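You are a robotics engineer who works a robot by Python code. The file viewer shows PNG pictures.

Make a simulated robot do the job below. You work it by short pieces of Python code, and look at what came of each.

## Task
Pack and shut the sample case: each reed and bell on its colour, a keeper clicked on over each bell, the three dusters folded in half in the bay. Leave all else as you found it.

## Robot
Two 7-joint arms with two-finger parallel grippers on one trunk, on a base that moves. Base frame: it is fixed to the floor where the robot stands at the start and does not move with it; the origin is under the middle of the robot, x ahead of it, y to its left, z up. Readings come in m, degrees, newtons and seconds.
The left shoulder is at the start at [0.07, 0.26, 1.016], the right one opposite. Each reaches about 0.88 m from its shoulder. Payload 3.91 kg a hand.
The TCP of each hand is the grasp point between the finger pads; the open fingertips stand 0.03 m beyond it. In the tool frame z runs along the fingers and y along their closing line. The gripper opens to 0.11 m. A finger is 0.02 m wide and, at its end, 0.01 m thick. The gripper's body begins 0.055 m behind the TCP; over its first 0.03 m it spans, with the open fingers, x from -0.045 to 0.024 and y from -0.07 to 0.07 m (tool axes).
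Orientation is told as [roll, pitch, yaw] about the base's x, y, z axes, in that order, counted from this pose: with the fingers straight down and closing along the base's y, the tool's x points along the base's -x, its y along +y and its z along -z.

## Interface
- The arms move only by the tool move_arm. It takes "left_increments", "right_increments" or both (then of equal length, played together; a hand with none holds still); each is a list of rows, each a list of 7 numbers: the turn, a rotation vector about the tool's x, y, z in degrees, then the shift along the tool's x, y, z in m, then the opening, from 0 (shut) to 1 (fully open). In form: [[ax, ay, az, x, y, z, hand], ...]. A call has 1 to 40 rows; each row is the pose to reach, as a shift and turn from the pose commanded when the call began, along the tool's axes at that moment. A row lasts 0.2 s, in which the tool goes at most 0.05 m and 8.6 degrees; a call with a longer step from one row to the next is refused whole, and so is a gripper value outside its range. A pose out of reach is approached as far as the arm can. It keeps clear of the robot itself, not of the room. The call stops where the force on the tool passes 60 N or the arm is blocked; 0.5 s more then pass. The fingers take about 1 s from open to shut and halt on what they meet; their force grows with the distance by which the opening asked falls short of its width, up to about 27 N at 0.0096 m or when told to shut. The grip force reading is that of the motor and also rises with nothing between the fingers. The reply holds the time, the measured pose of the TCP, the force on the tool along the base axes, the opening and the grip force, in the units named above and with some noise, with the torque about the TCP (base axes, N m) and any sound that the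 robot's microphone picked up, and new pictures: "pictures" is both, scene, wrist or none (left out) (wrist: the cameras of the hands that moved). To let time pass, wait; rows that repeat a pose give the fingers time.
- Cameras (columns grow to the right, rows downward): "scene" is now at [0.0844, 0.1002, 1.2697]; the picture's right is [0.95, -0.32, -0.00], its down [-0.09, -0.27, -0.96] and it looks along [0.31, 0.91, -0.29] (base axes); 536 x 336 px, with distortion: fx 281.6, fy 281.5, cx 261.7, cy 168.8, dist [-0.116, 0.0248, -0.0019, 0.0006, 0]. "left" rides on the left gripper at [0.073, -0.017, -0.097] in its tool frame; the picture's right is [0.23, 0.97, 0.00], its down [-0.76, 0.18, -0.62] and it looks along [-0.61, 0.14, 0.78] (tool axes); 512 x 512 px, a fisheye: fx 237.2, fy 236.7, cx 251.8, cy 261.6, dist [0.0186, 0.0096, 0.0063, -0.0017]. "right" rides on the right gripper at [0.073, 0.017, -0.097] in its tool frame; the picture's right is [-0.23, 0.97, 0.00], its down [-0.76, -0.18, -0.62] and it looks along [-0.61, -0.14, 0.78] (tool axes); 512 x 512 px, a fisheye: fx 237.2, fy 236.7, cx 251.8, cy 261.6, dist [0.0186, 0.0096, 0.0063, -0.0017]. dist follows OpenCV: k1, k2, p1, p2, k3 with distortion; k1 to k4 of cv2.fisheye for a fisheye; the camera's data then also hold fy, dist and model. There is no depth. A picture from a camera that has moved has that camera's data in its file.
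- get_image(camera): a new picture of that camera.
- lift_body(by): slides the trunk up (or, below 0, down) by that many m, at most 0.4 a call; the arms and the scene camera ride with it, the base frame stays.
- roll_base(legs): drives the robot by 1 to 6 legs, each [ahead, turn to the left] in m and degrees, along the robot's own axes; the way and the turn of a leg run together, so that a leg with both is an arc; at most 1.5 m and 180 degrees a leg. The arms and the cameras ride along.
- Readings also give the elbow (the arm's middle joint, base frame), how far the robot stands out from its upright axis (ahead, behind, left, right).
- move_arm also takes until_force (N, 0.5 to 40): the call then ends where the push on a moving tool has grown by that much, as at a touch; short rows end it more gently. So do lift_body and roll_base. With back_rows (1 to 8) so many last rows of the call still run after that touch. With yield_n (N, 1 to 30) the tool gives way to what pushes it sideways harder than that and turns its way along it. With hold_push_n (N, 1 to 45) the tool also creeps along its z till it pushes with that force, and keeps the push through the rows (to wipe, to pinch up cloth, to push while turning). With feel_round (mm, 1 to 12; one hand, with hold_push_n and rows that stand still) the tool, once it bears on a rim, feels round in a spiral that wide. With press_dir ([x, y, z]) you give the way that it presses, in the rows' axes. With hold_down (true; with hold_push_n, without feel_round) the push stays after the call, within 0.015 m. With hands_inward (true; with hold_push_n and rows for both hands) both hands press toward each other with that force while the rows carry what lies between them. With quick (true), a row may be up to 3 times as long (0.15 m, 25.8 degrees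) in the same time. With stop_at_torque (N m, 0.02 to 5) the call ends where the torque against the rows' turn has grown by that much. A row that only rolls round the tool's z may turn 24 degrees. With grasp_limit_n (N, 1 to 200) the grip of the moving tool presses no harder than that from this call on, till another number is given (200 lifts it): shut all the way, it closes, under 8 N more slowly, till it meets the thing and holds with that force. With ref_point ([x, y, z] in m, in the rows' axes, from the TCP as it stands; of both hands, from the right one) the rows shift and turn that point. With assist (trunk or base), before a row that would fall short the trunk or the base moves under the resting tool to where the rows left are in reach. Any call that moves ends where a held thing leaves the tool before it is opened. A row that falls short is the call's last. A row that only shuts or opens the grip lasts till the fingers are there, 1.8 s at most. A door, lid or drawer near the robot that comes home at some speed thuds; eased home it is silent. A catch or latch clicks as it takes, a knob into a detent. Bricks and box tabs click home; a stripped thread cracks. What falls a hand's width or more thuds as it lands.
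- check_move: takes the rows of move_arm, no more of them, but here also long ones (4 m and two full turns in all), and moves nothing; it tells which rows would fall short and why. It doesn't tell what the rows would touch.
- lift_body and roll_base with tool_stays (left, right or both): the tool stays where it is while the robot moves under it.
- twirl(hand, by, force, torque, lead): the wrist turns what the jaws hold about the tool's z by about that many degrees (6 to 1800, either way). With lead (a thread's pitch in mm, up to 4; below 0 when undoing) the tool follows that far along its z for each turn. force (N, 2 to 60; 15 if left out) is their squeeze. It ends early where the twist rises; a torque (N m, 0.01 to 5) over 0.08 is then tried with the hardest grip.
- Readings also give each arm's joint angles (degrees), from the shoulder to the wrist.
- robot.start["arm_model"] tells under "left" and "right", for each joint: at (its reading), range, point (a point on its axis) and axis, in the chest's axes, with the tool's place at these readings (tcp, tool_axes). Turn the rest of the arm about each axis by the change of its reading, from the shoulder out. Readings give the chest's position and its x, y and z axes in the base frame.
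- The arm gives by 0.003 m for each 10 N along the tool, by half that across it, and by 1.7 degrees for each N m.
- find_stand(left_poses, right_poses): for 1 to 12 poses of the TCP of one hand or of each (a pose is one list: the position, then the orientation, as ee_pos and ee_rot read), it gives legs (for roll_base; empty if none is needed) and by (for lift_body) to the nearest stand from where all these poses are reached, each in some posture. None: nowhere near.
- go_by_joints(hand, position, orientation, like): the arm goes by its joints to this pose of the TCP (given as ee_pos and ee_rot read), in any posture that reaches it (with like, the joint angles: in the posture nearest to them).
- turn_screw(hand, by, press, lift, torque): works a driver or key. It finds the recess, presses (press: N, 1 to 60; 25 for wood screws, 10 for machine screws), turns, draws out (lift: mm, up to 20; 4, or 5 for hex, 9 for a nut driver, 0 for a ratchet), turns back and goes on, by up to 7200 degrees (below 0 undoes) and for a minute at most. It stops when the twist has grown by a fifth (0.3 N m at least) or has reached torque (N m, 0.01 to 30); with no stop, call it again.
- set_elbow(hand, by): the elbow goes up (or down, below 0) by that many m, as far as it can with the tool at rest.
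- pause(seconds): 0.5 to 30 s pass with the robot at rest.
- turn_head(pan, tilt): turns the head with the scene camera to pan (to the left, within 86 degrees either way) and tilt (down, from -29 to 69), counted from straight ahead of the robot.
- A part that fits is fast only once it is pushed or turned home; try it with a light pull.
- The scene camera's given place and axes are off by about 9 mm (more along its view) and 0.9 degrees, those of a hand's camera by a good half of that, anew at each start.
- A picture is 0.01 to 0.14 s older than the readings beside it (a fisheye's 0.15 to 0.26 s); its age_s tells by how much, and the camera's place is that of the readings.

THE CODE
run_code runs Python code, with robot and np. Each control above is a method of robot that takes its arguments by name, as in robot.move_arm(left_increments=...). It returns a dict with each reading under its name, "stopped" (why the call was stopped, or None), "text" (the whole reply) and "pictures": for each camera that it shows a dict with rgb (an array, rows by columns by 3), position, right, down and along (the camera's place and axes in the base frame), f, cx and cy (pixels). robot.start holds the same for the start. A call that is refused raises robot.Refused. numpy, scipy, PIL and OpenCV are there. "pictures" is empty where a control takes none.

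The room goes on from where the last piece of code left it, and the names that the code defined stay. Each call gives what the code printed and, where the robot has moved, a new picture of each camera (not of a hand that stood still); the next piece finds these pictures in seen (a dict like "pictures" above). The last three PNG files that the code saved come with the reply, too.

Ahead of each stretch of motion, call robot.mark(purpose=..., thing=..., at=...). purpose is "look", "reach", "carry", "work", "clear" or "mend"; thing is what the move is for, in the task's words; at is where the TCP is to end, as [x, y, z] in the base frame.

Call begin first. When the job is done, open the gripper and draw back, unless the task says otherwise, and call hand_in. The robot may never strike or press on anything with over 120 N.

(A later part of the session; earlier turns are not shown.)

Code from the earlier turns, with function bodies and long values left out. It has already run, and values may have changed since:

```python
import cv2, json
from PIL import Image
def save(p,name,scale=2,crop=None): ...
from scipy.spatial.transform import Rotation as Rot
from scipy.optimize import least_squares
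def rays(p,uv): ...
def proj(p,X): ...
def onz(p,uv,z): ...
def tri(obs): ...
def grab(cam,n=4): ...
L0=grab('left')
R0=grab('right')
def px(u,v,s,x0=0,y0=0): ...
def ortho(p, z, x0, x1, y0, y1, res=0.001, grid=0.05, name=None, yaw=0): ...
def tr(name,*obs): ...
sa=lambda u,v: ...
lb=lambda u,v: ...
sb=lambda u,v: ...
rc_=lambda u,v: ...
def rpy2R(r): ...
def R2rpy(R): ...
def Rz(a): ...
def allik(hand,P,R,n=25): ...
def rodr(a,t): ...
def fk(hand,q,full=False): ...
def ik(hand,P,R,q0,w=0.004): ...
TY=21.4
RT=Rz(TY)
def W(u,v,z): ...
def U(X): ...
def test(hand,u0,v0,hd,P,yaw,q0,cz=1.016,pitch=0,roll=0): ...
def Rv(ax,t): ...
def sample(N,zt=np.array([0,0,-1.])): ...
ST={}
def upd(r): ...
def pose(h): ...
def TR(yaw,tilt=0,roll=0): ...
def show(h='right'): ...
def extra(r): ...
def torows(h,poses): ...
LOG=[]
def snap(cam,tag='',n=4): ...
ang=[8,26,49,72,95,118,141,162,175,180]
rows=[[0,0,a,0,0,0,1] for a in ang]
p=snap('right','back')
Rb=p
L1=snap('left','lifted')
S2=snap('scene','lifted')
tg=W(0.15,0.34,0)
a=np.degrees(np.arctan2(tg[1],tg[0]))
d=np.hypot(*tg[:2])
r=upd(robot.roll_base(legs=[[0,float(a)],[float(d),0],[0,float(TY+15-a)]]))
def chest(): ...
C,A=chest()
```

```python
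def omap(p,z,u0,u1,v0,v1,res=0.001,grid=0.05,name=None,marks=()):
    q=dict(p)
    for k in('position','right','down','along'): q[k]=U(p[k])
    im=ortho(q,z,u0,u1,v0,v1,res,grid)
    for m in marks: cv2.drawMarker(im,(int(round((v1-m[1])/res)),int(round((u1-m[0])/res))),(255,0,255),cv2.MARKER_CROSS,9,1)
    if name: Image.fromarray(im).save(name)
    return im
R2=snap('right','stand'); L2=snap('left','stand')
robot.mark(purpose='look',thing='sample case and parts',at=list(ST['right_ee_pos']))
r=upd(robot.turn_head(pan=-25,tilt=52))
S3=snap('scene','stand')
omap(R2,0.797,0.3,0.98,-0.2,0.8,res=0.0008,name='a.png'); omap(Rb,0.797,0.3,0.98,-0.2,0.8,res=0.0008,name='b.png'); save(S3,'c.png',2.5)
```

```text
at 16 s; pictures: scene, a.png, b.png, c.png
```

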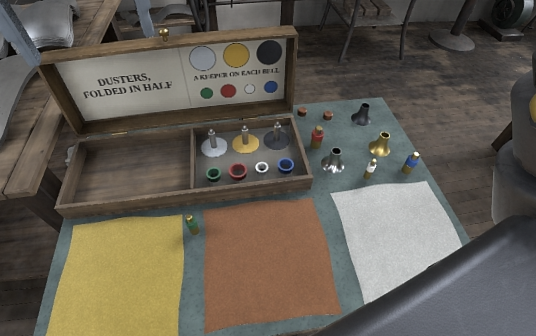

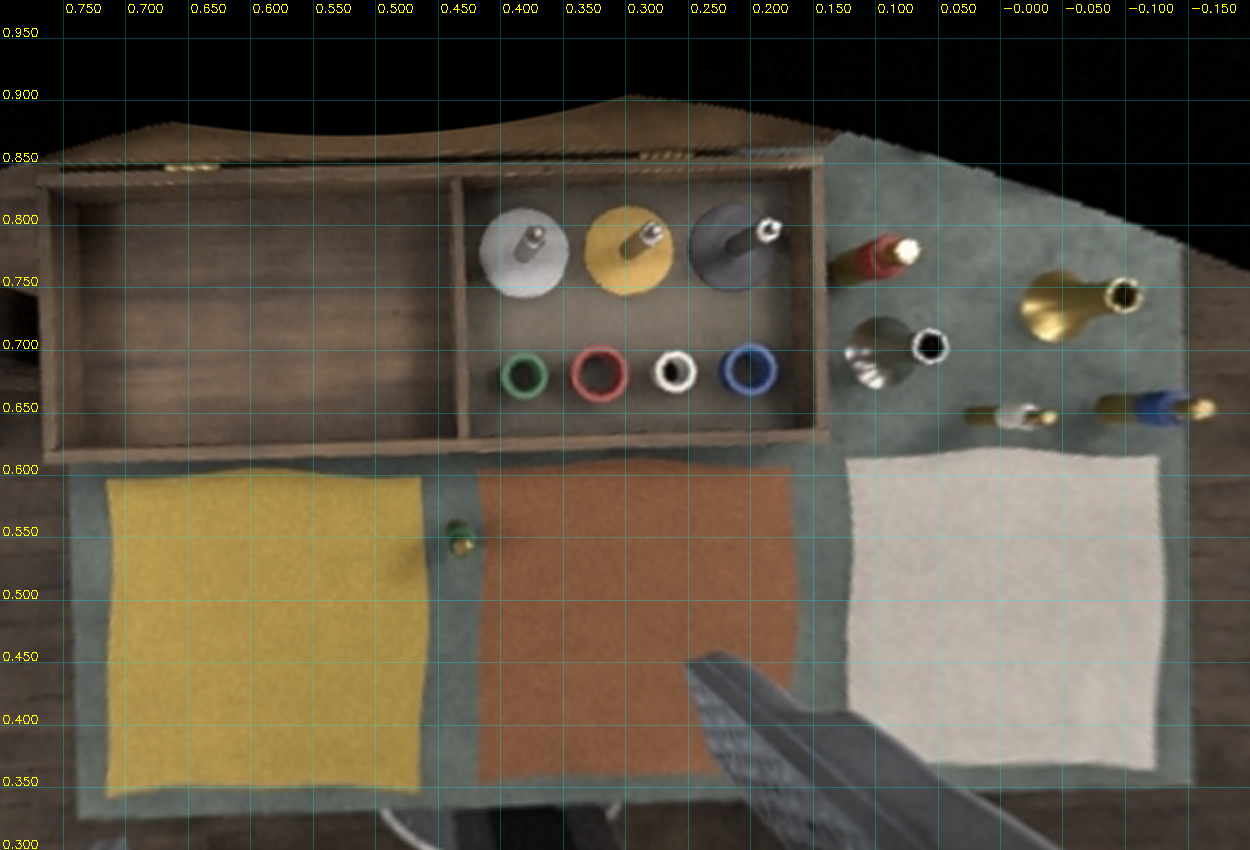

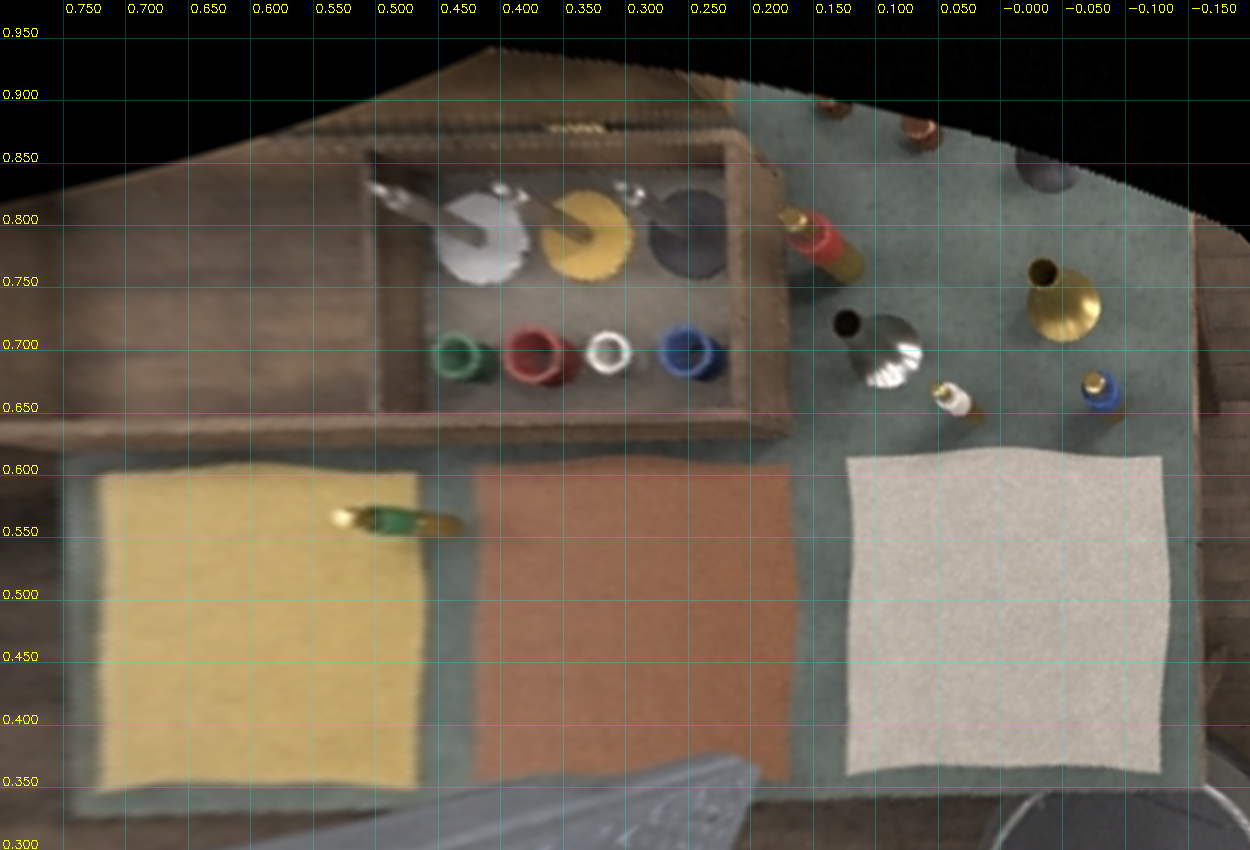

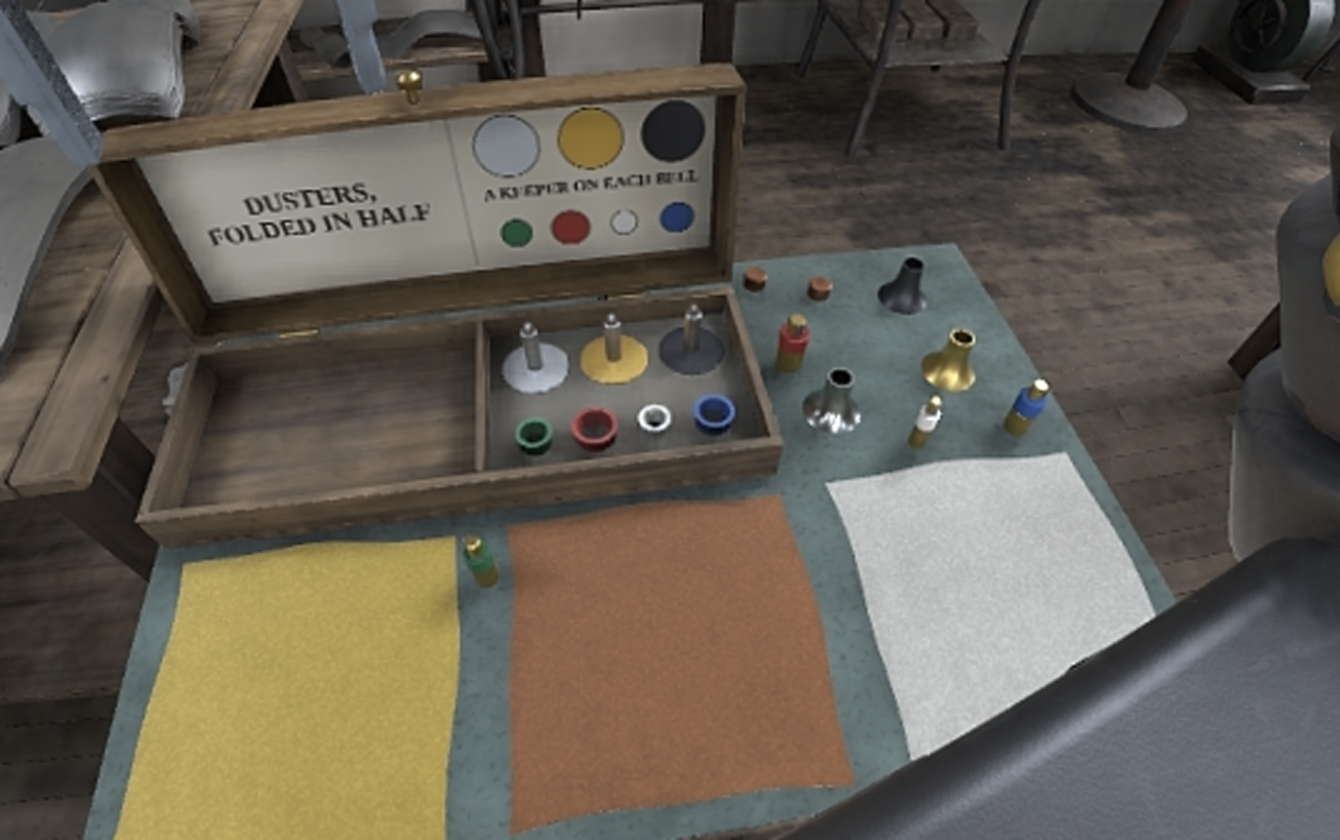

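```python
TY=22.9; RT=Rz(TY)
def cur(h):
    P,R=pose(h); e=R2rpy(RT.T@R); return np.r_[U(P),e[2],-e[1],e[0],ST.get(h+'_cmdg',1.0)]
def curve(wps,blend=0.03,n=40):
    # wps: arrays [u,v,z,yaw,tilt,roll,g]*k ; rounded corners
    wps=[np.array(w,float) for w in wps]; out=[wps[0]]
    for i in range(1,len(wps)):
        a,b=wps[i-1],wps[i]
        if i<len(wps)-1:
            c=wps[i+1]; bl=blend[i-1] if hasattr(blend,'__len__') else blend
            f1=min(0.5,bl/max(np.linalg.norm(b[:3]-a[:3]),1e-6)); f2=min(0.5,bl/max(np.linalg.norm(c[:3]-b[:3]),1e-6))
            p=b+(a-b)*f1; q=b+(c-b)*f2; s=out[-1]
            out+=[s+(p-s)*t for t in np.linspace(0,1,n)[1:]]
            out+=[(1-t)**2*p+2*t*(1-t)*b+t*t*q for t in np.linspace(0,1,n)[1:]]
        else:
            s=out[-1]; out+=[s+(b-s)*t for t in np.linspace(0,1,n)[1:]]
    return np.array(out)
def timed(Cv,v=0.04,w=7.5,ease=2.5):
    d=np.diff(Cv,axis=0); k=Cv.shape[1]//7
    ds=np.max([np.maximum(np.linalg.norm(d[:,7*j:7*j+3],axis=1)/v,np.linalg.norm(d[:,7*j+3:7*j+6],axis=1)/w) for j in range(k)],0)+1e-7
    s=np.r_[0,np.cumsum(ds)]; L=s[-1]
    N=int(np.ceil(L+ease)) if L>ease else max(1,int(np.ceil(2*np.sqrt(L*ease)))) 
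    t=np.linspace(0,N,N*50+1); vel=np.minimum(1,np.minimum(t,N-t)/min(ease,N/2)); S=np.r_[0,np.cumsum((vel[1:]+vel[:-1])/2)]; S*=L/S[-1]
    S=S[50::50]
    return np.stack([np.interp(S,s,Cv[:,j]) for j in range(Cv.shape[1])],1)
def toposes(T): return [(W(*x[:3]),TR(x[3],x[4],x[5]),x[6]) for x in T]
def full(w,prev):
    # w: dict or list (u,v,z,yaw,tilt,roll,g), None keeps
    o=prev.copy()
    for i,x in enumerate(w):
        if x is not None: o[i]=x
    return o
def plan(h,wps,yaw0=None):
    c=cur(h); 
    ref=yaw0 if yaw0 is not None else next((w[3] for w in wps if len(w)>3 and w[3] is not None),c[3])
    c[3]+=360*np.round((ref-c[3])/360)
    L=[c]
    for w in wps: L.append(full(w,L[-1]))
    return L
def go(h,wps,v=0.04,w=7.5,blend=0.03,check=False,yaw0=None,hold=0,ease=2.5,**kw):
    T=timed(curve(plan(h,wps,yaw0),blend),v,w,ease)
    if hold: T=np.r_[T,np.repeat(T[-1:],hold,0)]
    rows=torows(h,toposes(T))
    c=robot.check_move(**{h+'_increments':rows})['text']
    if check or 'every row is in reach' not in c:
        print('CHECK',len(rows),c)
        if check: return None
        raise RuntimeError('not in reach')
    r=upd(robot.move_arm(**{h+'_increments':rows},**kw)); ST[h+'_cmdg']=float(T[-1][6]); extra(r); show(h); return r
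def mark(purpose,thing,u,v,z): robot.mark(purpose=purpose,thing=thing,at=[float(x) for x in W(u,v,z)])
show()
print(U(onz(R2,[[265,147]],0.83)))
C,A=chest(); print(U(C))
for yaw in (45,60,90):
  for P in ((0.565,0.42,0.97),(0.69,0.365,0.87),(0.77,0.1,0.87),(0.65,-0.11,0.87),(0.9,0.09,0.83)):
    q,e,m,el=ik('right',A.T@(W(*P)-C),A.T@TR(yaw),[110,10,-120,90,-60,15,100],w=0.002); print(yaw,P,q.round(0),round(e,4),round(m))
```

```text
right t 16.4 uvz [0.5877 0.4456 1.2359] yaw -164.9 tilt -0.0 roll 0.0 w 0.11 grip 0.0 F [ 0.1  0.2 -0.3] T [-0.03  0.01  0.  ] q [147.5, -5.2, -115.4, 81.1, -69.8, 61.2, -5.6] stop None
[[0.5673 0.4183 0.83  ]]
[0.1478 0.3213 1.1659]
45 (0.565, 0.42, 0.97) [ 116.    1. -109.  110.  -64.   18.  169.] 0.0 3
45 (0.69, 0.365, 0.87) [ 101.   10. -117.   92.  -65.   10.  142.] 0.0 19
45 (0.77, 0.1, 0.87) [ 104.   44. -121.   93.  -68.    9.  109.] 0.0 16
45 (0.65, -0.11, 0.87) [ 105.   82. -113.  110.  -81.   -1.   88.] 0.0 3
45 (0.9, 0.09, 0.83) [  91.   24. -127.   37.  -67.   29.   79.] 0.0 17
60 (0.565, 0.42, 0.97) [ 117.    1. -110.  111.  -62.   18.  155.] 0.0 17
60 (0.69, 0.365, 0.87) [ 102.   10. -118.   92.  -64.   11.  127.] 0.0 20
60 (0.77, 0.1, 0.87) [ 104.   44. -122.   93.  -67.    9.   94.] 0.0 17
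60 (0.65, -0.11, 0.87) [ 105.   82. -113.  110.  -81.   -1.   73.] 0.0 3
60 (0.9, 0.09, 0.83) [  91.   24. -127.   37.  -67.   29.   65.] 0.0 17
90 (0.565, 0.42, 0.97) [ 118.    1. -112.  111.  -61.   19.  125.] 0.0 23
90 (0.69, 0.365, 0.87) [ 103.   10. -119.   93.  -63.   11.   98.] 0.0 21
90 (0.77, 0.1, 0.87) [ 104.   44. -122.   93.  -67.    9.   64.] 0.0 17
90 (0.65, -0.11, 0.87) [ 105.   82. -113.  110.  -81.   -1.   43.] 0.0 3
90 (0.9, 0.09, 0.83) [  91.   24. -127.   37.  -66.   29.   35.] 0.0 18
at 16 s; pictures: none, as the robot has not moved
```

```python
mark('reach','green reed',0.567,0.415,0.97)
r=go('right',[(0.567,0.415,0.97,80,0,0,0.6)],v=0.04,w=8,yaw0=195)
R3=snap('right','above green'); save(R3,'a.png',2.5,(0,0,512,380))
```

```text
>> right joints allow a turn about the tool's z of: [40.0, -310.0]
right t 20.5 uvz [0.5674 0.4152 0.9693] yaw 80.2 tilt -0.0 roll 0.0 w 0.0649 grip 0.1 F [-0.1 -0.1 -0.1] T [ 0.01 -0.03  0.  ] q [112.0, 3.1, -104.1, 110.4, -70.3, 16.2, 132.6] stop None
at 21 s; pictures: scene, right, a.png
```

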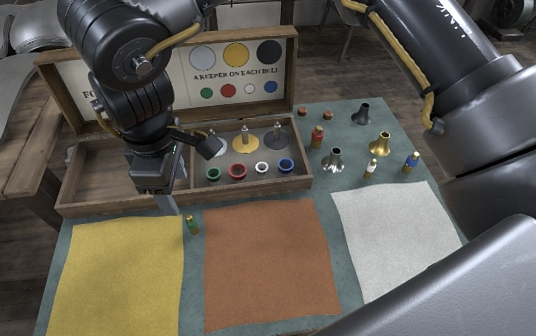

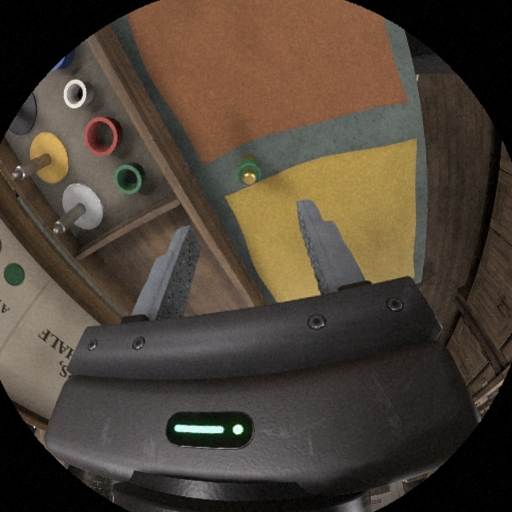

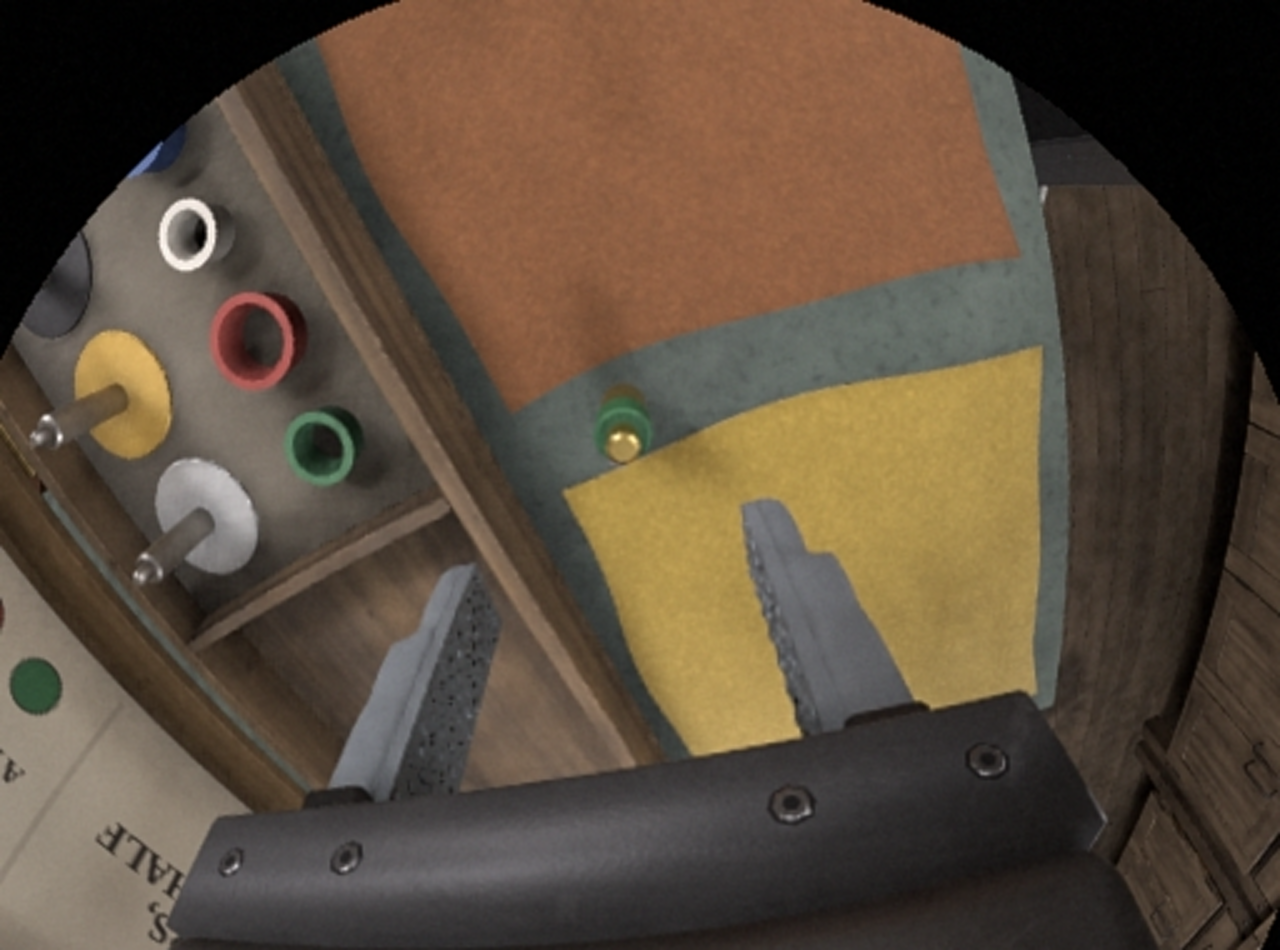

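```python
from scipy.ndimage import map_coordinates, gaussian_filter
CAL={'right':np.zeros(6),'left':np.zeros(6),'scene':np.zeros(6)}
def cp(p,cal=None,dv=None):
    # calibrated camera in table frame
    cal=CAL[p['cam']] if cal is None else cal
    Rc=np.stack([p['right'],p['down'],p['along']],1); u_,_,vt=np.linalg.svd(Rc); Rc=u_@vt
    pos=p['position']+Rc@cal[:3]; Rc=Rc@Rot.from_rotvec(cal[3:]).as_matrix()
    pos=U(pos); Rc=RT.T@Rc
    dv=p.get('dv') if dv is None else dv
    if dv is not None: pos=pos+dv[:3]; Rc=Rot.from_rotvec(dv[3:]).as_matrix()@Rc
    q=dict(p); q['position']=pos; q['right'],q['down'],q['along']=Rc.T; return q
def omap(p,z,u0,u1,v0,v1,res=0.001,grid=0.05,name=None,marks=()):
    im=ortho(cp(p),z,u0,u1,v0,v1,res,grid)
    for m in marks: cv2.drawMarker(im,(int(round((v1-m[1])/res)),int(round((u1-m[0])/res))),(255,0,255),cv2.MARKER_CROSS,9,1)
    if name: Image.fromarray(im).save(name)
    return im
Rb['tag']='back'
def o2n(u,v): # old table frame -> new
    return (Rz(21.4-TY)@np.array([u,v,0]))[:2]
def T3(name,*obs):
    X,e=tri([(cp(p),np.array(uv,float)) for p,uv in obs]); print(name,X,[list(x) for x in e]); return X
def frommap(p,cx,cy,z=0.797,res=0.0008,u1=0.98,v1=0.8):
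    return (p,proj(p,Rz(21.4)@np.array([u1-cy*res,v1-cx*res,z]))[0])
r3=lambda u,v:(R3,px(u,v,2.5))
I={}
I['sg']=T3('sg',frommap(R2,524,377),frommap(Rb,455,357),r3(320,448))
I['sr']=T3('sr',frommap(R2,600,375),frommap(Rb,533,356),r3(254,341))
I['sw']=T3('sw',frommap(R2,676,372),frommap(Rb,609,353),r3(187,235))
I['sb']=T3('sb',frommap(R2,751,370),frommap(Rb,685,352),(R0,px(828,528,3,200,0)))
I['ds']=T3('ds',frommap(R2,524,252),frommap(Rb,483,238),r3(206,516))
I['dg']=T3('dg',frommap(R2,629,250),frommap(Rb,587,236),r3(124,394))
I['dk']=T3('dk',frommap(R2,733,248),frommap(Rb,692,234))
I['gt']=T3('green tip',frommap(R2,462,546),frommap(Rb,341,517),r3(623,445))
T3('post s',frommap(R2,538,232),frommap(Rb,378,190),r3(143,578))
T3('post g',frommap(R2,655,230),frommap(Rb,500,190),r3(38,440))
co={'y1':[(108,480),(100,474),None],'y2':[(421,478),(417,472),(563,490)],'y3':[(420,791),(418,788),(1043,345)],'y4':[(108,797),(100,795),(1036,697)],
'o1':[(479,474),(474,466),(513,413)],'o2':[(790,467),(790,465),None],'o4':[(479,784),(476,784),(1022,254)],
'w1':[(846,459),(847,458),None],'w2':[(1159,458),(1162,457),None],'w3':[(1155,770),(1161,774),None]}
for k,(a,b,c) in co.items():
    I[k]=T3(k,frommap(R2,*a),frommap(Rb,*b),*([r3(*c)] if c else []))
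```

```text
sg [0.6868 0.3642 0.8403] [[np.float64(2.9), np.float64(-0.0)], [np.float64(0.4), np.float64(-0.2)], [np.float64(3.1), np.float64(4.7)]]
sr [0.6864 0.3085 0.8399] [[np.float64(2.6), np.float64(0.3)], [np.float64(0.3), np.float64(-0.0)], [np.float64(2.7), np.float64(4.1)]]
sw [0.687  0.2527 0.8408] [[np.float64(2.5), np.float64(0.4)], [np.float64(0.1), np.float64(0.1)], [np.float64(2.9), np.float64(3.6)]]
sb [0.6866 0.1989 0.8279] [[np.float64(-1.0), np.float64(0.2)], [np.float64(2.7), np.float64(-1.0)], [np.float64(3.0), np.float64(2.2)]]
ds [0.7825 0.3594 0.8241] [[np.float64(2.8), np.float64(-0.0)], [np.float64(0.6), np.float64(-0.2)], [np.float64(2.3), np.float64(3.8)]]
dg [0.7811 0.2802 0.8249] [[np.float64(2.4), np.float64(0.4)], [np.float64(0.7), np.float64(-0.0)], [np.float64(1.6), np.float64(3.8)]]
dk [0.7825 0.2045 0.8223] [[np.float64(0.3), np.float64(-0.6)], [np.float64(0.4), np.float64(0.4)]]
green tip [0.5677 0.4148 0.8646] [[np.float64(2.7), np.float64(0.3)], [np.float64(0.6), np.float64(-0.9)], [np.float64(3.2), np.float64(7.6)]]
post s [0.7814 0.3605 0.8836] [[np.float64(2.5), np.float64(0.2)], [np.float64(0.6), np.float64(-0.4)], [np.float64(2.1), np.float64(4.0)]]
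post g [0.7804 0.281  0.8838] [[np.float64(2.8), np.float64(0.6)], [np.float64(0.2), np.float64(-0.1)], [np.float64(3.1), np.float64(3.4)]]
y1 [0.6165 0.6943 0.8032] [[np.float64(0.1), np.float64(-0.7)], [np.float64(0.2), np.float64(0.3)]]
y2 [0.6118 0.4424 0.8009] [[np.float64(2.4), np.float64(-0.8)], [np.float64(0.7), np.float64(-0.2)], [np.float64(2.5), np.float64(4.6)]]
y3 [0.3612 0.4495 0.8001] [[np.float64(2.0), np.float64(0.0)], [np.float64(0.7), np.float64(-0.1)], [np.float64(0.2), np.float64(5.4)]]
y4 [0.3631 0.7022 0.7985] [[np.float64(0.4), np.float64(-0.4)], [np.float64(0.5), np.float64(-0.5)], [np.float64(0.8), np.float64(2.1)]]
o1 [0.6146 0.3963 0.803 ] [[np.float64(2.5), np.float64(-1.0)], [np.float64(0.6), np.float64(0.1)], [np.float64(2.8), np.float64(4.0)]]
o2 [0.6114 0.152  0.7973] [[np.float64(0.1), np.float64(-0.3)], [np.float64(0.2), np.float64(0.2)]]
o4 [0.3649 0.4025 0.8004] [[np.float64(2.0), np.float64(0.3)], [np.float64(0.4), np.float64(-0.5)], [np.float64(1.3), np.float64(5.4)]]
w1 [0.6163 0.1067 0.7965] [[np.float64(0.1), np.float64(-0.2)], [np.float64(0.1), np.float64(0.2)]]
w2 [ 0.6105 -0.1453  0.7954] [[np.float64(0.1), np.float64(-0.2)], [np.float64(0.1), np.float64(0.3)]]
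w3 [ 0.3573 -0.1379  0.7929] [[np.float64(-0.1), np.float64(0.3)], [np.float64(-0.1), np.float64(-0.4)]]
at 21 s; pictures: none, as the robot has not moved
```

```python
FE={}
def addcirc(k,c,r): FE[k]=dict(t='c',x=np.r_[c,r])
def addcorner(k,c,a1,a2): FE[k]=dict(t='k',x=np.r_[c,np.radians([a1,a2])])
for k,r_ in(('sg',0.0168),('sr',0.0205),('sw',0.0145),('sb',0.019)): addcirc(k,I[k],r_)
for k in('ds','dg','dk'): addcirc(k,I[k],0.0335)
for k in co:
    a={'1':(180,-90),'2':(180,90),'3':(0,90),'4':(0,-90)}[k[1]]; addcorner(k,I[k],*a)
def samples(f,x=None):
    x=f['x'] if x is None else x
    if f['t']=='c':
        t=np.arange(48)*2*np.pi/48
        return x[:3]+x[3]*np.c_[np.cos(t),np.sin(t),0*t],np.c_[-np.sin(t),np.cos(t),0*t]
    s=np.linspace(0.005,0.025,10); d=[np.array([np.cos(a),np.sin(a),0]) for a in x[3:5]]
    return np.r_[x[:3]+np.outer(s,d[0]),x[:3]+np.outer(s,d[1])],np.r_[np.tile(d[0],(10,1)),np.tile(d[1],(10,1))]
def edges(p,uv,nn,rad):
    if 'sm' not in p: p['sm']=gaussian_filter((p['rgb'].astype(float)/255),(0.5,0.5,0))
    s=np.arange(-rad-0.5,rad+0.51,0.25); X=uv[:,None,:]+s[None,:,None]*nn[:,None,:]
    pr=np.stack([map_coordinates(p['sm'][...,c],[X[...,1],X[...,0]],order=3,prefilter=True,mode='nearest') for c in range(3)],-1)
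    g=np.linalg.norm(pr[:,4:]-pr[:,:-4],axis=2); ss=s[2:-2]
    i=np.argmax(g*np.exp(-0.5*(ss/rad)**2),1); n=np.arange(len(i))
    for _ in range(4):
        i=np.clip(i,1,len(ss)-2); i=i+(g[n,i+1]>g[n,i])*1-((g[n,i-1]>g[n,i])&(g[n,i+1]<=g[n,i]))*1
    ok=(i>0)&(i<len(ss)-1); i=np.clip(i,1,len(ss)-2)
    a,b,c=g[n,i-1],g[n,i],g[n,i+1]; off=ss[i]+0.25*0.5*(a-c)/np.minimum(a-2*b+c,-1e-9)
    return off,np.where(ok&(b>=a)&(b>=c),b,0)
def measure(p,k,rad,shift=np.zeros(2)):
    q=cp(p); X,Tn=samples(FE[k]); uv=proj(q,X); t=proj(q,X+1e-4*Tn)-uv; t/=np.linalg.norm(t,axis=1)[:,None]; nn=np.c_[t[:,1],-t[:,0]]
    uv=uv+shift
    off,st=edges(p,uv,nn,rad); e=uv+off[:,None]*nn
    ok=(st>0.035)&(np.hypot(uv[:,0]-p['cx'],uv[:,1]-p['cy'])<262)&(uv.min(1)>3)&(uv.max(1)<508)
    return ok,e,nn,st
def bestshift(p,k,R_=7):
    q=cp(p); X,Tn=samples(FE[k]); uv=proj(q,X); t=proj(q,X+1e-4*Tn)-uv; t/=np.linalg.norm(t,axis=1)[:,None]; nn=np.c_[t[:,1],-t[:,0]]
    if 'sm' not in p: p['sm']=gaussian_filter((p['rgb'].astype(float)/255),(0.5,0.5,0))
    sh=np.array([(a,b) for a in np.arange(-R_,R_+.1,.5) for b in np.arange(-R_,R_+.1,.5)])
    Y=uv[None]+sh[:,None]; f=lambda Z:np.stack([map_coordinates(p['sm'][...,c],[Z[...,1],Z[...,0]],order=1) for c in range(3)],-1)
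    g=np.sqrt(np.linalg.norm(f(Y+.7*nn)-f(Y-.7*nn),axis=2)).mean(1); return sh[np.argmax(g)]
OBS={}
def ba(cam,fixcal=False,verbose=True,only=None):
    keys=[k for k in OBS if LOG[k[0]]['cam']==cam and (only is None or k[1] in only)]
    vs=sorted({k[0] for k in keys}); fs=sorted({k[1] for k in keys})
    off={}; n=6
    for v in vs: off[v]=n; n+=6
    for f in fs: off[f]=n; n+=len(FE[f]['x'])
    x0=np.zeros(n); x0[:6]=CAL[cam]
    for v in vs: x0[off[v]:off[v]+6]=LOG[v].get('dv',np.zeros(6))
    for f in fs: x0[off[f]:off[f]+len(FE[f]['x'])]=FE[f]['x']
    xi=x0.copy()
    from scipy.sparse import lil_matrix
    def res(x,sp=None):
        qs={v:cp(LOG[v],x[:6],x[off[v]:off[v]+6]) for v in vs}; out=[]; cols=[]
        for (v,f) in keys:
            ok,e,nn,st=OBS[(v,f)]; m=len(FE[f]['x']); X,_=samples(FE[f],x[off[f]:off[f]+m])
            d=((proj(qs[v],X[ok])-e[ok])*nn[ok]).sum(1)/0.3
            out.append(np.sign(d)*np.sqrt(np.log1p(d*d))*0.7); cols.append(list(range(6))+list(range(off[v],off[v]+6))+list(range(off[f],off[f]+m)))
        out.append(x[:6]/np.array([.004]*3+[.008]*3) if not fixcal else (x[:6]-xi[:6])/1e-6); cols.append(list(range(6)))
        for v in vs:
            s=LOG[v].get('sig',1); out.append(x[off[v]:off[v]+6]/(s*np.array([.0004]*3+[.0015]*3))); cols.append(list(range(off[v],off[v]+6)))
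        for f in fs:
            m=len(FE[f]['x']); out.append((x[off[f]:off[f]+m]-xi[off[f]:off[f]+m])/np.array([.02]*3+([.005] if m==4 else [.3,.3]))); cols.append(list(range(off[f],off[f]+m)))
        if sp is not None:
            S=lil_matrix((sum(map(len,out)),n),dtype=int); i=0
            for o,c in zip(out,cols): S[np.ix_(range(i,i+len(o)),c)]=1; i+=len(o)
            return S.tocsr(),out
        return np.concatenate(out)
    from scipy.optimize._numdiff import approx_derivative, group_columns
    S,_=res(x0,1); gr=group_columns(S)
    s=least_squares(res,x0,lambda x:approx_derivative(res,x,method='2-point',abs_step=1e-7,sparsity=(S,gr)).toarray(),x_scale=0.001,max_nfev=25)
    x=s.x; cov=np.linalg.inv(s.jac.T@s.jac); sd=np.sqrt(np.diag(cov)); CAL[cam]=x[:6].copy()
    for v in vs: LOG[v]['dv']=x[off[v]:off[v]+6].copy()
    for f in fs: FE[f]['x']=x[off[f]:off[f]+len(FE[f]['x'])].copy(); FE[f]['sd']=sd[off[f]:off[f]+3]
    if verbose:
        print('cal mm',x[:3]*1e3,'deg',np.degrees(x[3:6]),'sd',sd[:3]*1e3,np.degrees(sd[3:6]))
        for v in vs: print(' view',v,LOG[v]['tag'],(LOG[v]['dv'][:3]*1e3).round(2),np.degrees(LOG[v]['dv'][3:]).round(2))
        for f in fs: print(' ',f,FE[f]['x'],(FE[f]['sd']*1e3).round(1),sum(k[1]==f for k in keys))
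def idx(p): return next(i for i,q in enumerate(LOG) if q is p)
def observe(p,ks,search=0,rad=1.5):
    for k in ks:
        sh=bestshift(p,k,search) if search else np.zeros(2)
        OBS[(idx(p),k)]=measure(p,k,rad,sh)
def overlay(p,name,scale=3,crop=(0,0,512,340),ks=None):
    x0,y0,x1,y1=crop; im=cv2.resize(np.ascontiguousarray(p['rgb'][y0:y1,x0:x1]),None,fx=scale,fy=scale,interpolation=cv2.INTER_CUBIC)
    f=lambda a:tuple(int(round(t)) for t in (a-[x0,y0]+.5)*scale-.5)
    for k in (ks if ks is not None else [k[1] for k in OBS if k[0]==idx(p)]):
        for a in proj(cp(p),samples(FE[k])[0]): cv2.circle(im,f(a),1,(255,0,255),-1)
        if (idx(p),k) in OBS:
            ok,e,nn,st=OBS[(idx(p),k)]
            for a in e[ok]: cv2.circle(im,f(a),1,(0,255,255),-1)
    Image.fromarray(im).save(name)
R0['sig']=2;Rb['sig']=2
VIS=[(R0,['sb','sw','dk','dg','w1','w2','w3','o2']),(Rb,[k for k in FE if k not in('o3',)]),(R2,list(FE)),(R3,['sg','sr','sw','ds','dg','y2','y3','y4','o1','o4'])]
for p,ks in VIS: observe(p,ks,search=8 if p is not Rb else 3)
ba('right',verbose=False)
for it in range(2):
    for p,ks in VIS: observe(p,ks)
    ba('right',verbose=it==1)
overlay(R3,'a.png'); overlay(R2,'b.png',4,(130,10,480,250)); overlay(Rb,'c.png',4,(0,50,280,310))
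```

```text
cal mm [4.8131 1.2657 1.0065] deg [-0.1086  0.0326  0.4507] sd [0.4092 1.9841 2.4486] [0.0907 0.0826 0.0977]
 view 1 start [-0.12 -0.24  0.41] [ 0.01 -0.04  0.05]
 view 2 back [0.29 0.33 0.02] [-0.03 -0.1   0.23]
 view 5 stand [ 0.04 -0.11  0.03] [-0.02  0.03 -0.  ]
 view 8 above green [-0.08  0.09 -0.14] [-0.01 -0.   -0.08]
  dg [0.7779 0.2766 0.8236 0.0337] [0.6 0.7 3.1] 4
  dk [0.7778 0.1965 0.8219 0.0344] [0.6 0.7 3.1] 3
  ds [0.7783 0.3562 0.8237 0.0337] [0.6 0.7 3.1] 3
  o1 [ 0.6125  0.3952  0.7993  3.253  -1.5474] [0.7 0.7 3.2] 3
  o2 [0.6075 0.145  0.7996 3.1325 1.5864] [0.8 0.8 3.1] 3
  o4 [ 0.3595  0.4034  0.7985 -0.1066 -1.4071] [0.9 0.7 3.2] 3
  sb [0.6837 0.193  0.8374 0.0192] [0.5 0.6 3.1] 3
  sg [0.6845 0.3612 0.8377 0.017 ] [0.5 0.5 3.1] 3
  sr [0.6843 0.3052 0.8375 0.0211] [0.5 0.6 3.1] 3
  sw [0.684  0.2492 0.8376 0.0151] [0.5 0.6 3.1] 4
  w1 [ 0.6117  0.1     0.7995  3.2333 -1.5781] [0.8 0.8 3.1] 3
  w2 [ 0.6062 -0.1504  0.7996  3.1347  1.6021] [1.  0.8 3.2] 3
  w3 [ 0.353  -0.1421  0.7987 -0.0128  1.4334] [1.  0.8 3.3] 3
  y1 [ 0.6143  0.69    0.8     3.2325 -1.5617] [1.1 1.3 3.3] 2
  y2 [0.6089 0.4403 0.8002 3.152  1.5862] [0.7 0.7 3.2] 3
  y3 [0.3554 0.4486 0.7988 0.0122 1.3902] [0.9 0.7 3.2] 3
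  y4 [ 0.3614  0.6991  0.7987 -0.1153 -1.3988] [1.2 1.4 3.3] 3
at 21 s; pictures: a.png, b.png, c.png
```

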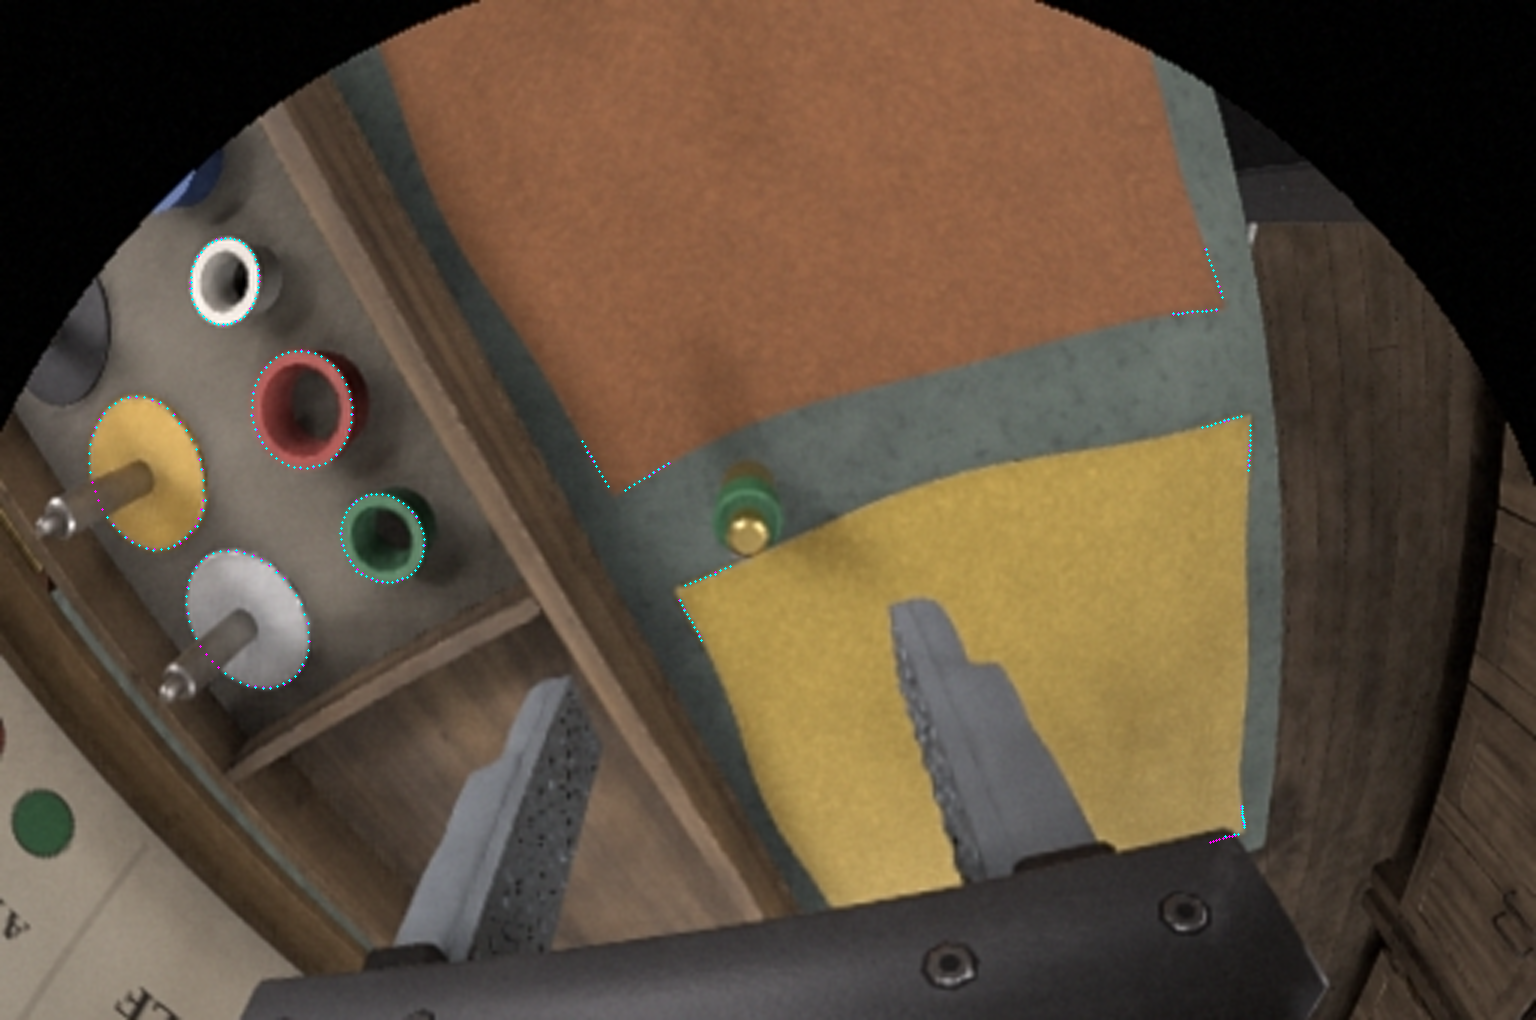

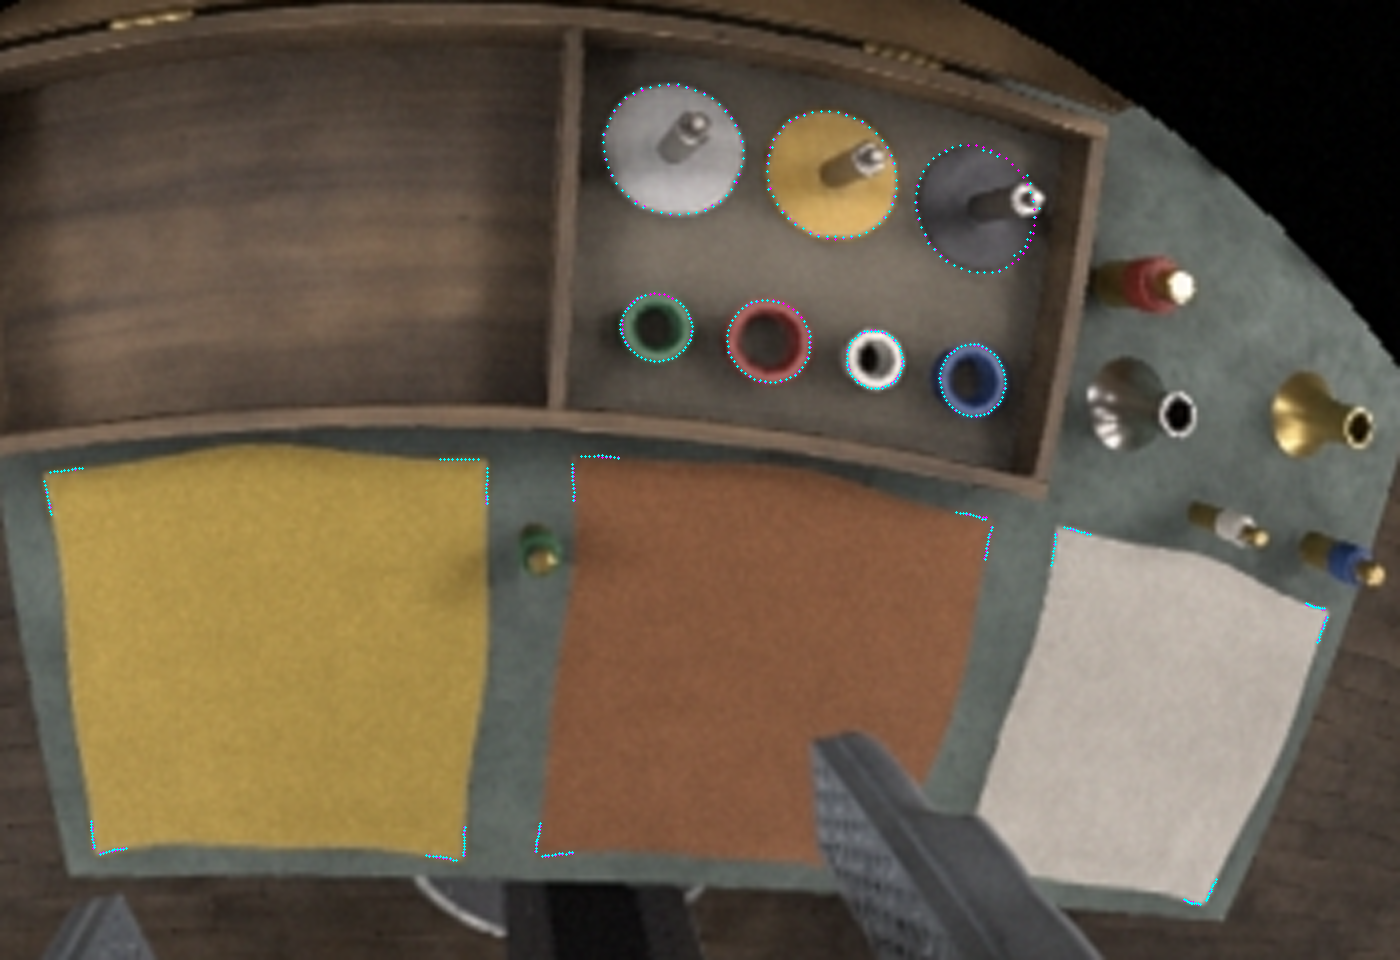

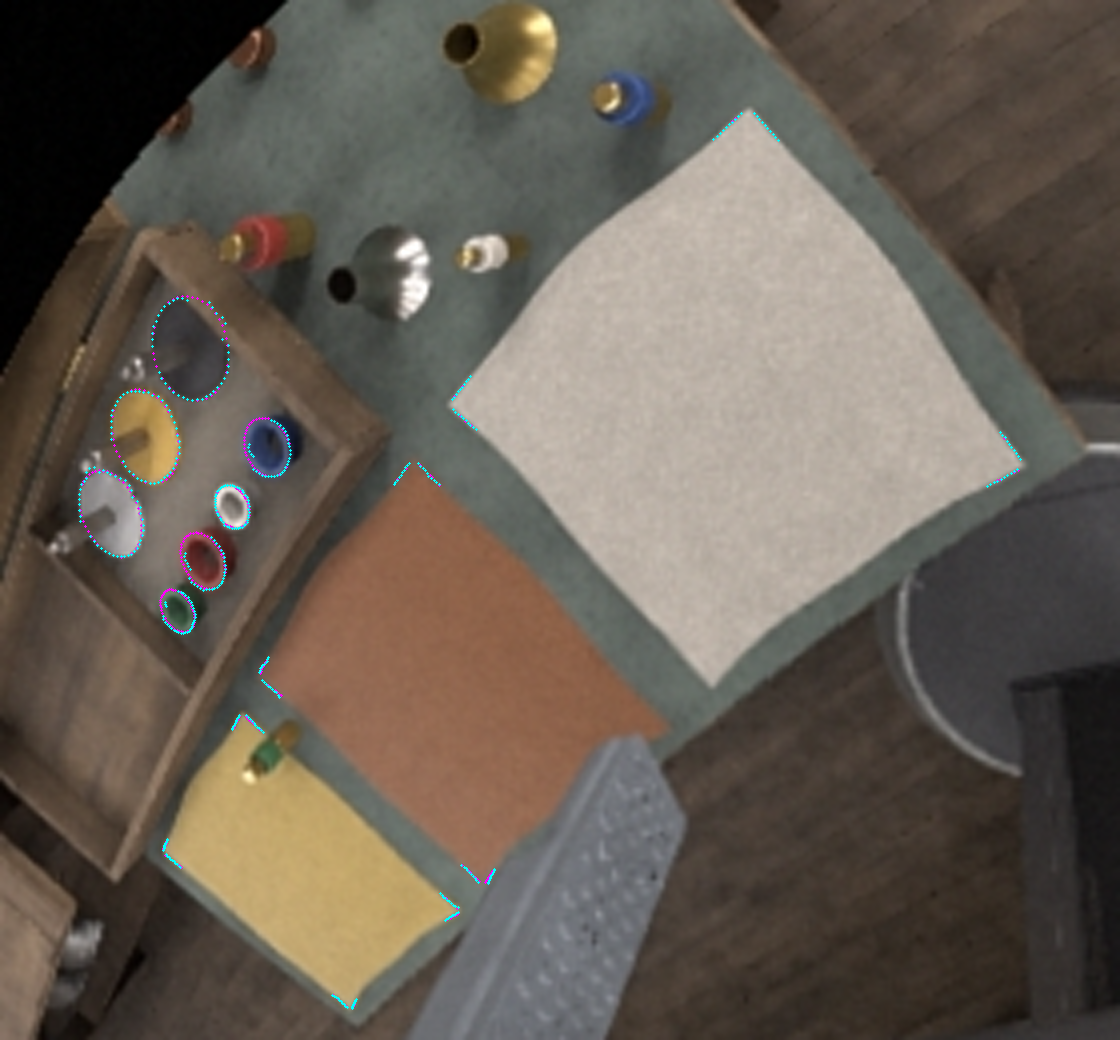

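```python
def tool2tab(p,X): return U(p['P']+np.asarray(X)@p['R'].T)
def draw(p,lines,name=None,scale=6,crop=(200,140,360,280),nodv=False):
    x0,y0,x1,y1=crop; im=cv2.resize(np.ascontiguousarray(p['rgb'][y0:y1,x0:x1]),None,fx=scale,fy=scale,interpolation=cv2.INTER_CUBIC)
    q=cp(p,dv=np.zeros(6)) if nodv else cp(p)
    for X in lines:
        for a in proj(q,X):
            cv2.circle(im,tuple(int(round(t)) for t in (a-[x0,y0]+.5)*scale-.5),1,(255,0,255),-1)
    if name: Image.fromarray(im).save(name)
    return im
def seg(a,b,n=20): return np.linspace(a,b,n)
def circ(c,r,n=36):
    t=np.arange(n)*2*np.pi/n; return np.array(c)+r*np.c_[np.cos(t),np.sin(t),0*t]
def fingers(p):
    L=[]
    for s in(1,-1):
        y=s*p['w']/2
        for x in(.01,-.01): L.append(tool2tab(p,seg([x,y,-0.03],[x,y,0.03],31)))
        L.append(tool2tab(p,seg([-.01,y,0.03],[.01,y,0.03],11))); L.append(tool2tab(p,seg([.01,y,0.03],[.01,y+s*.01,0.03],6)))
    return L
a=draw(R3,fingers(R3),None,6,(130,185,370,310),True); b=draw(R2,fingers(R2),None,4,(80,180,440,320),True)
Image.fromarray(np.r_[a,b]).save('a.png')
gt=T3('green tip',frommap(R2,462,546),frommap(Rb,341,517),r3(623,445))
def tile(ps,X,half=0.045,size=400,lines=(),name='b.png',up=True):
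    # perspective crops aimed at X, upright
    out=[]
    for p in ps:
        q=cp(p); d=np.array(X)-q['position']; D=np.linalg.norm(d); d/=D
        rt=np.cross(d,[0,0,1.]); rt/=np.linalg.norm(rt); dn=np.cross(d,rt)
        g=np.linspace(-half,half,size); A_,B_=np.meshgrid(g,g)
        Wp=np.array(X)+A_.reshape(-1,1)*rt+B_.reshape(-1,1)*dn; uv=proj(q,Wp).astype(np.float32)
        im=cv2.remap(p['rgb'],uv[:,0].reshape(size,size),uv[:,1].reshape(size,size),cv2.INTER_CUBIC)
        for Ln in lines:
            c=np.asarray(Ln).reshape(-1,3)-q['position']; t=c@d
            for x,y in zip(c@rt/t*D,c@dn/t*D): cv2.circle(im,(int(round((x+half)/(2*half)*(size-1))),int(round((y+half)/(2*half)*(size-1)))),1,(255,0,255),-1)
        out.append(im)
    nc=min(len(out),max(1,1500//size))
    while len(out)%nc: out.append(out[0]*0)
    im=np.concatenate([np.concatenate(out[i:i+nc],1) for i in range(0,len(out),nc)],0)
    if name: Image.fromarray(im).save(name)
    return im
g=gt[:2]
tile([R3,Rb,R2],[*g,0.835],size=480,lines=[circ([*g,z],r_) for z,r_ in((0.798,0.009),(0.83,0.0105),(0.85,0.0105),(0.868,0.0055))]);
```

```text
green tip [0.5639 0.4125 0.8633] [[np.float64(0.2), np.float64(0.5)], [np.float64(0.0), np.float64(-0.3)], [np.float64(-0.1), np.float64(1.2)]]
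at 21 s; pictures: a.png, b.png
```

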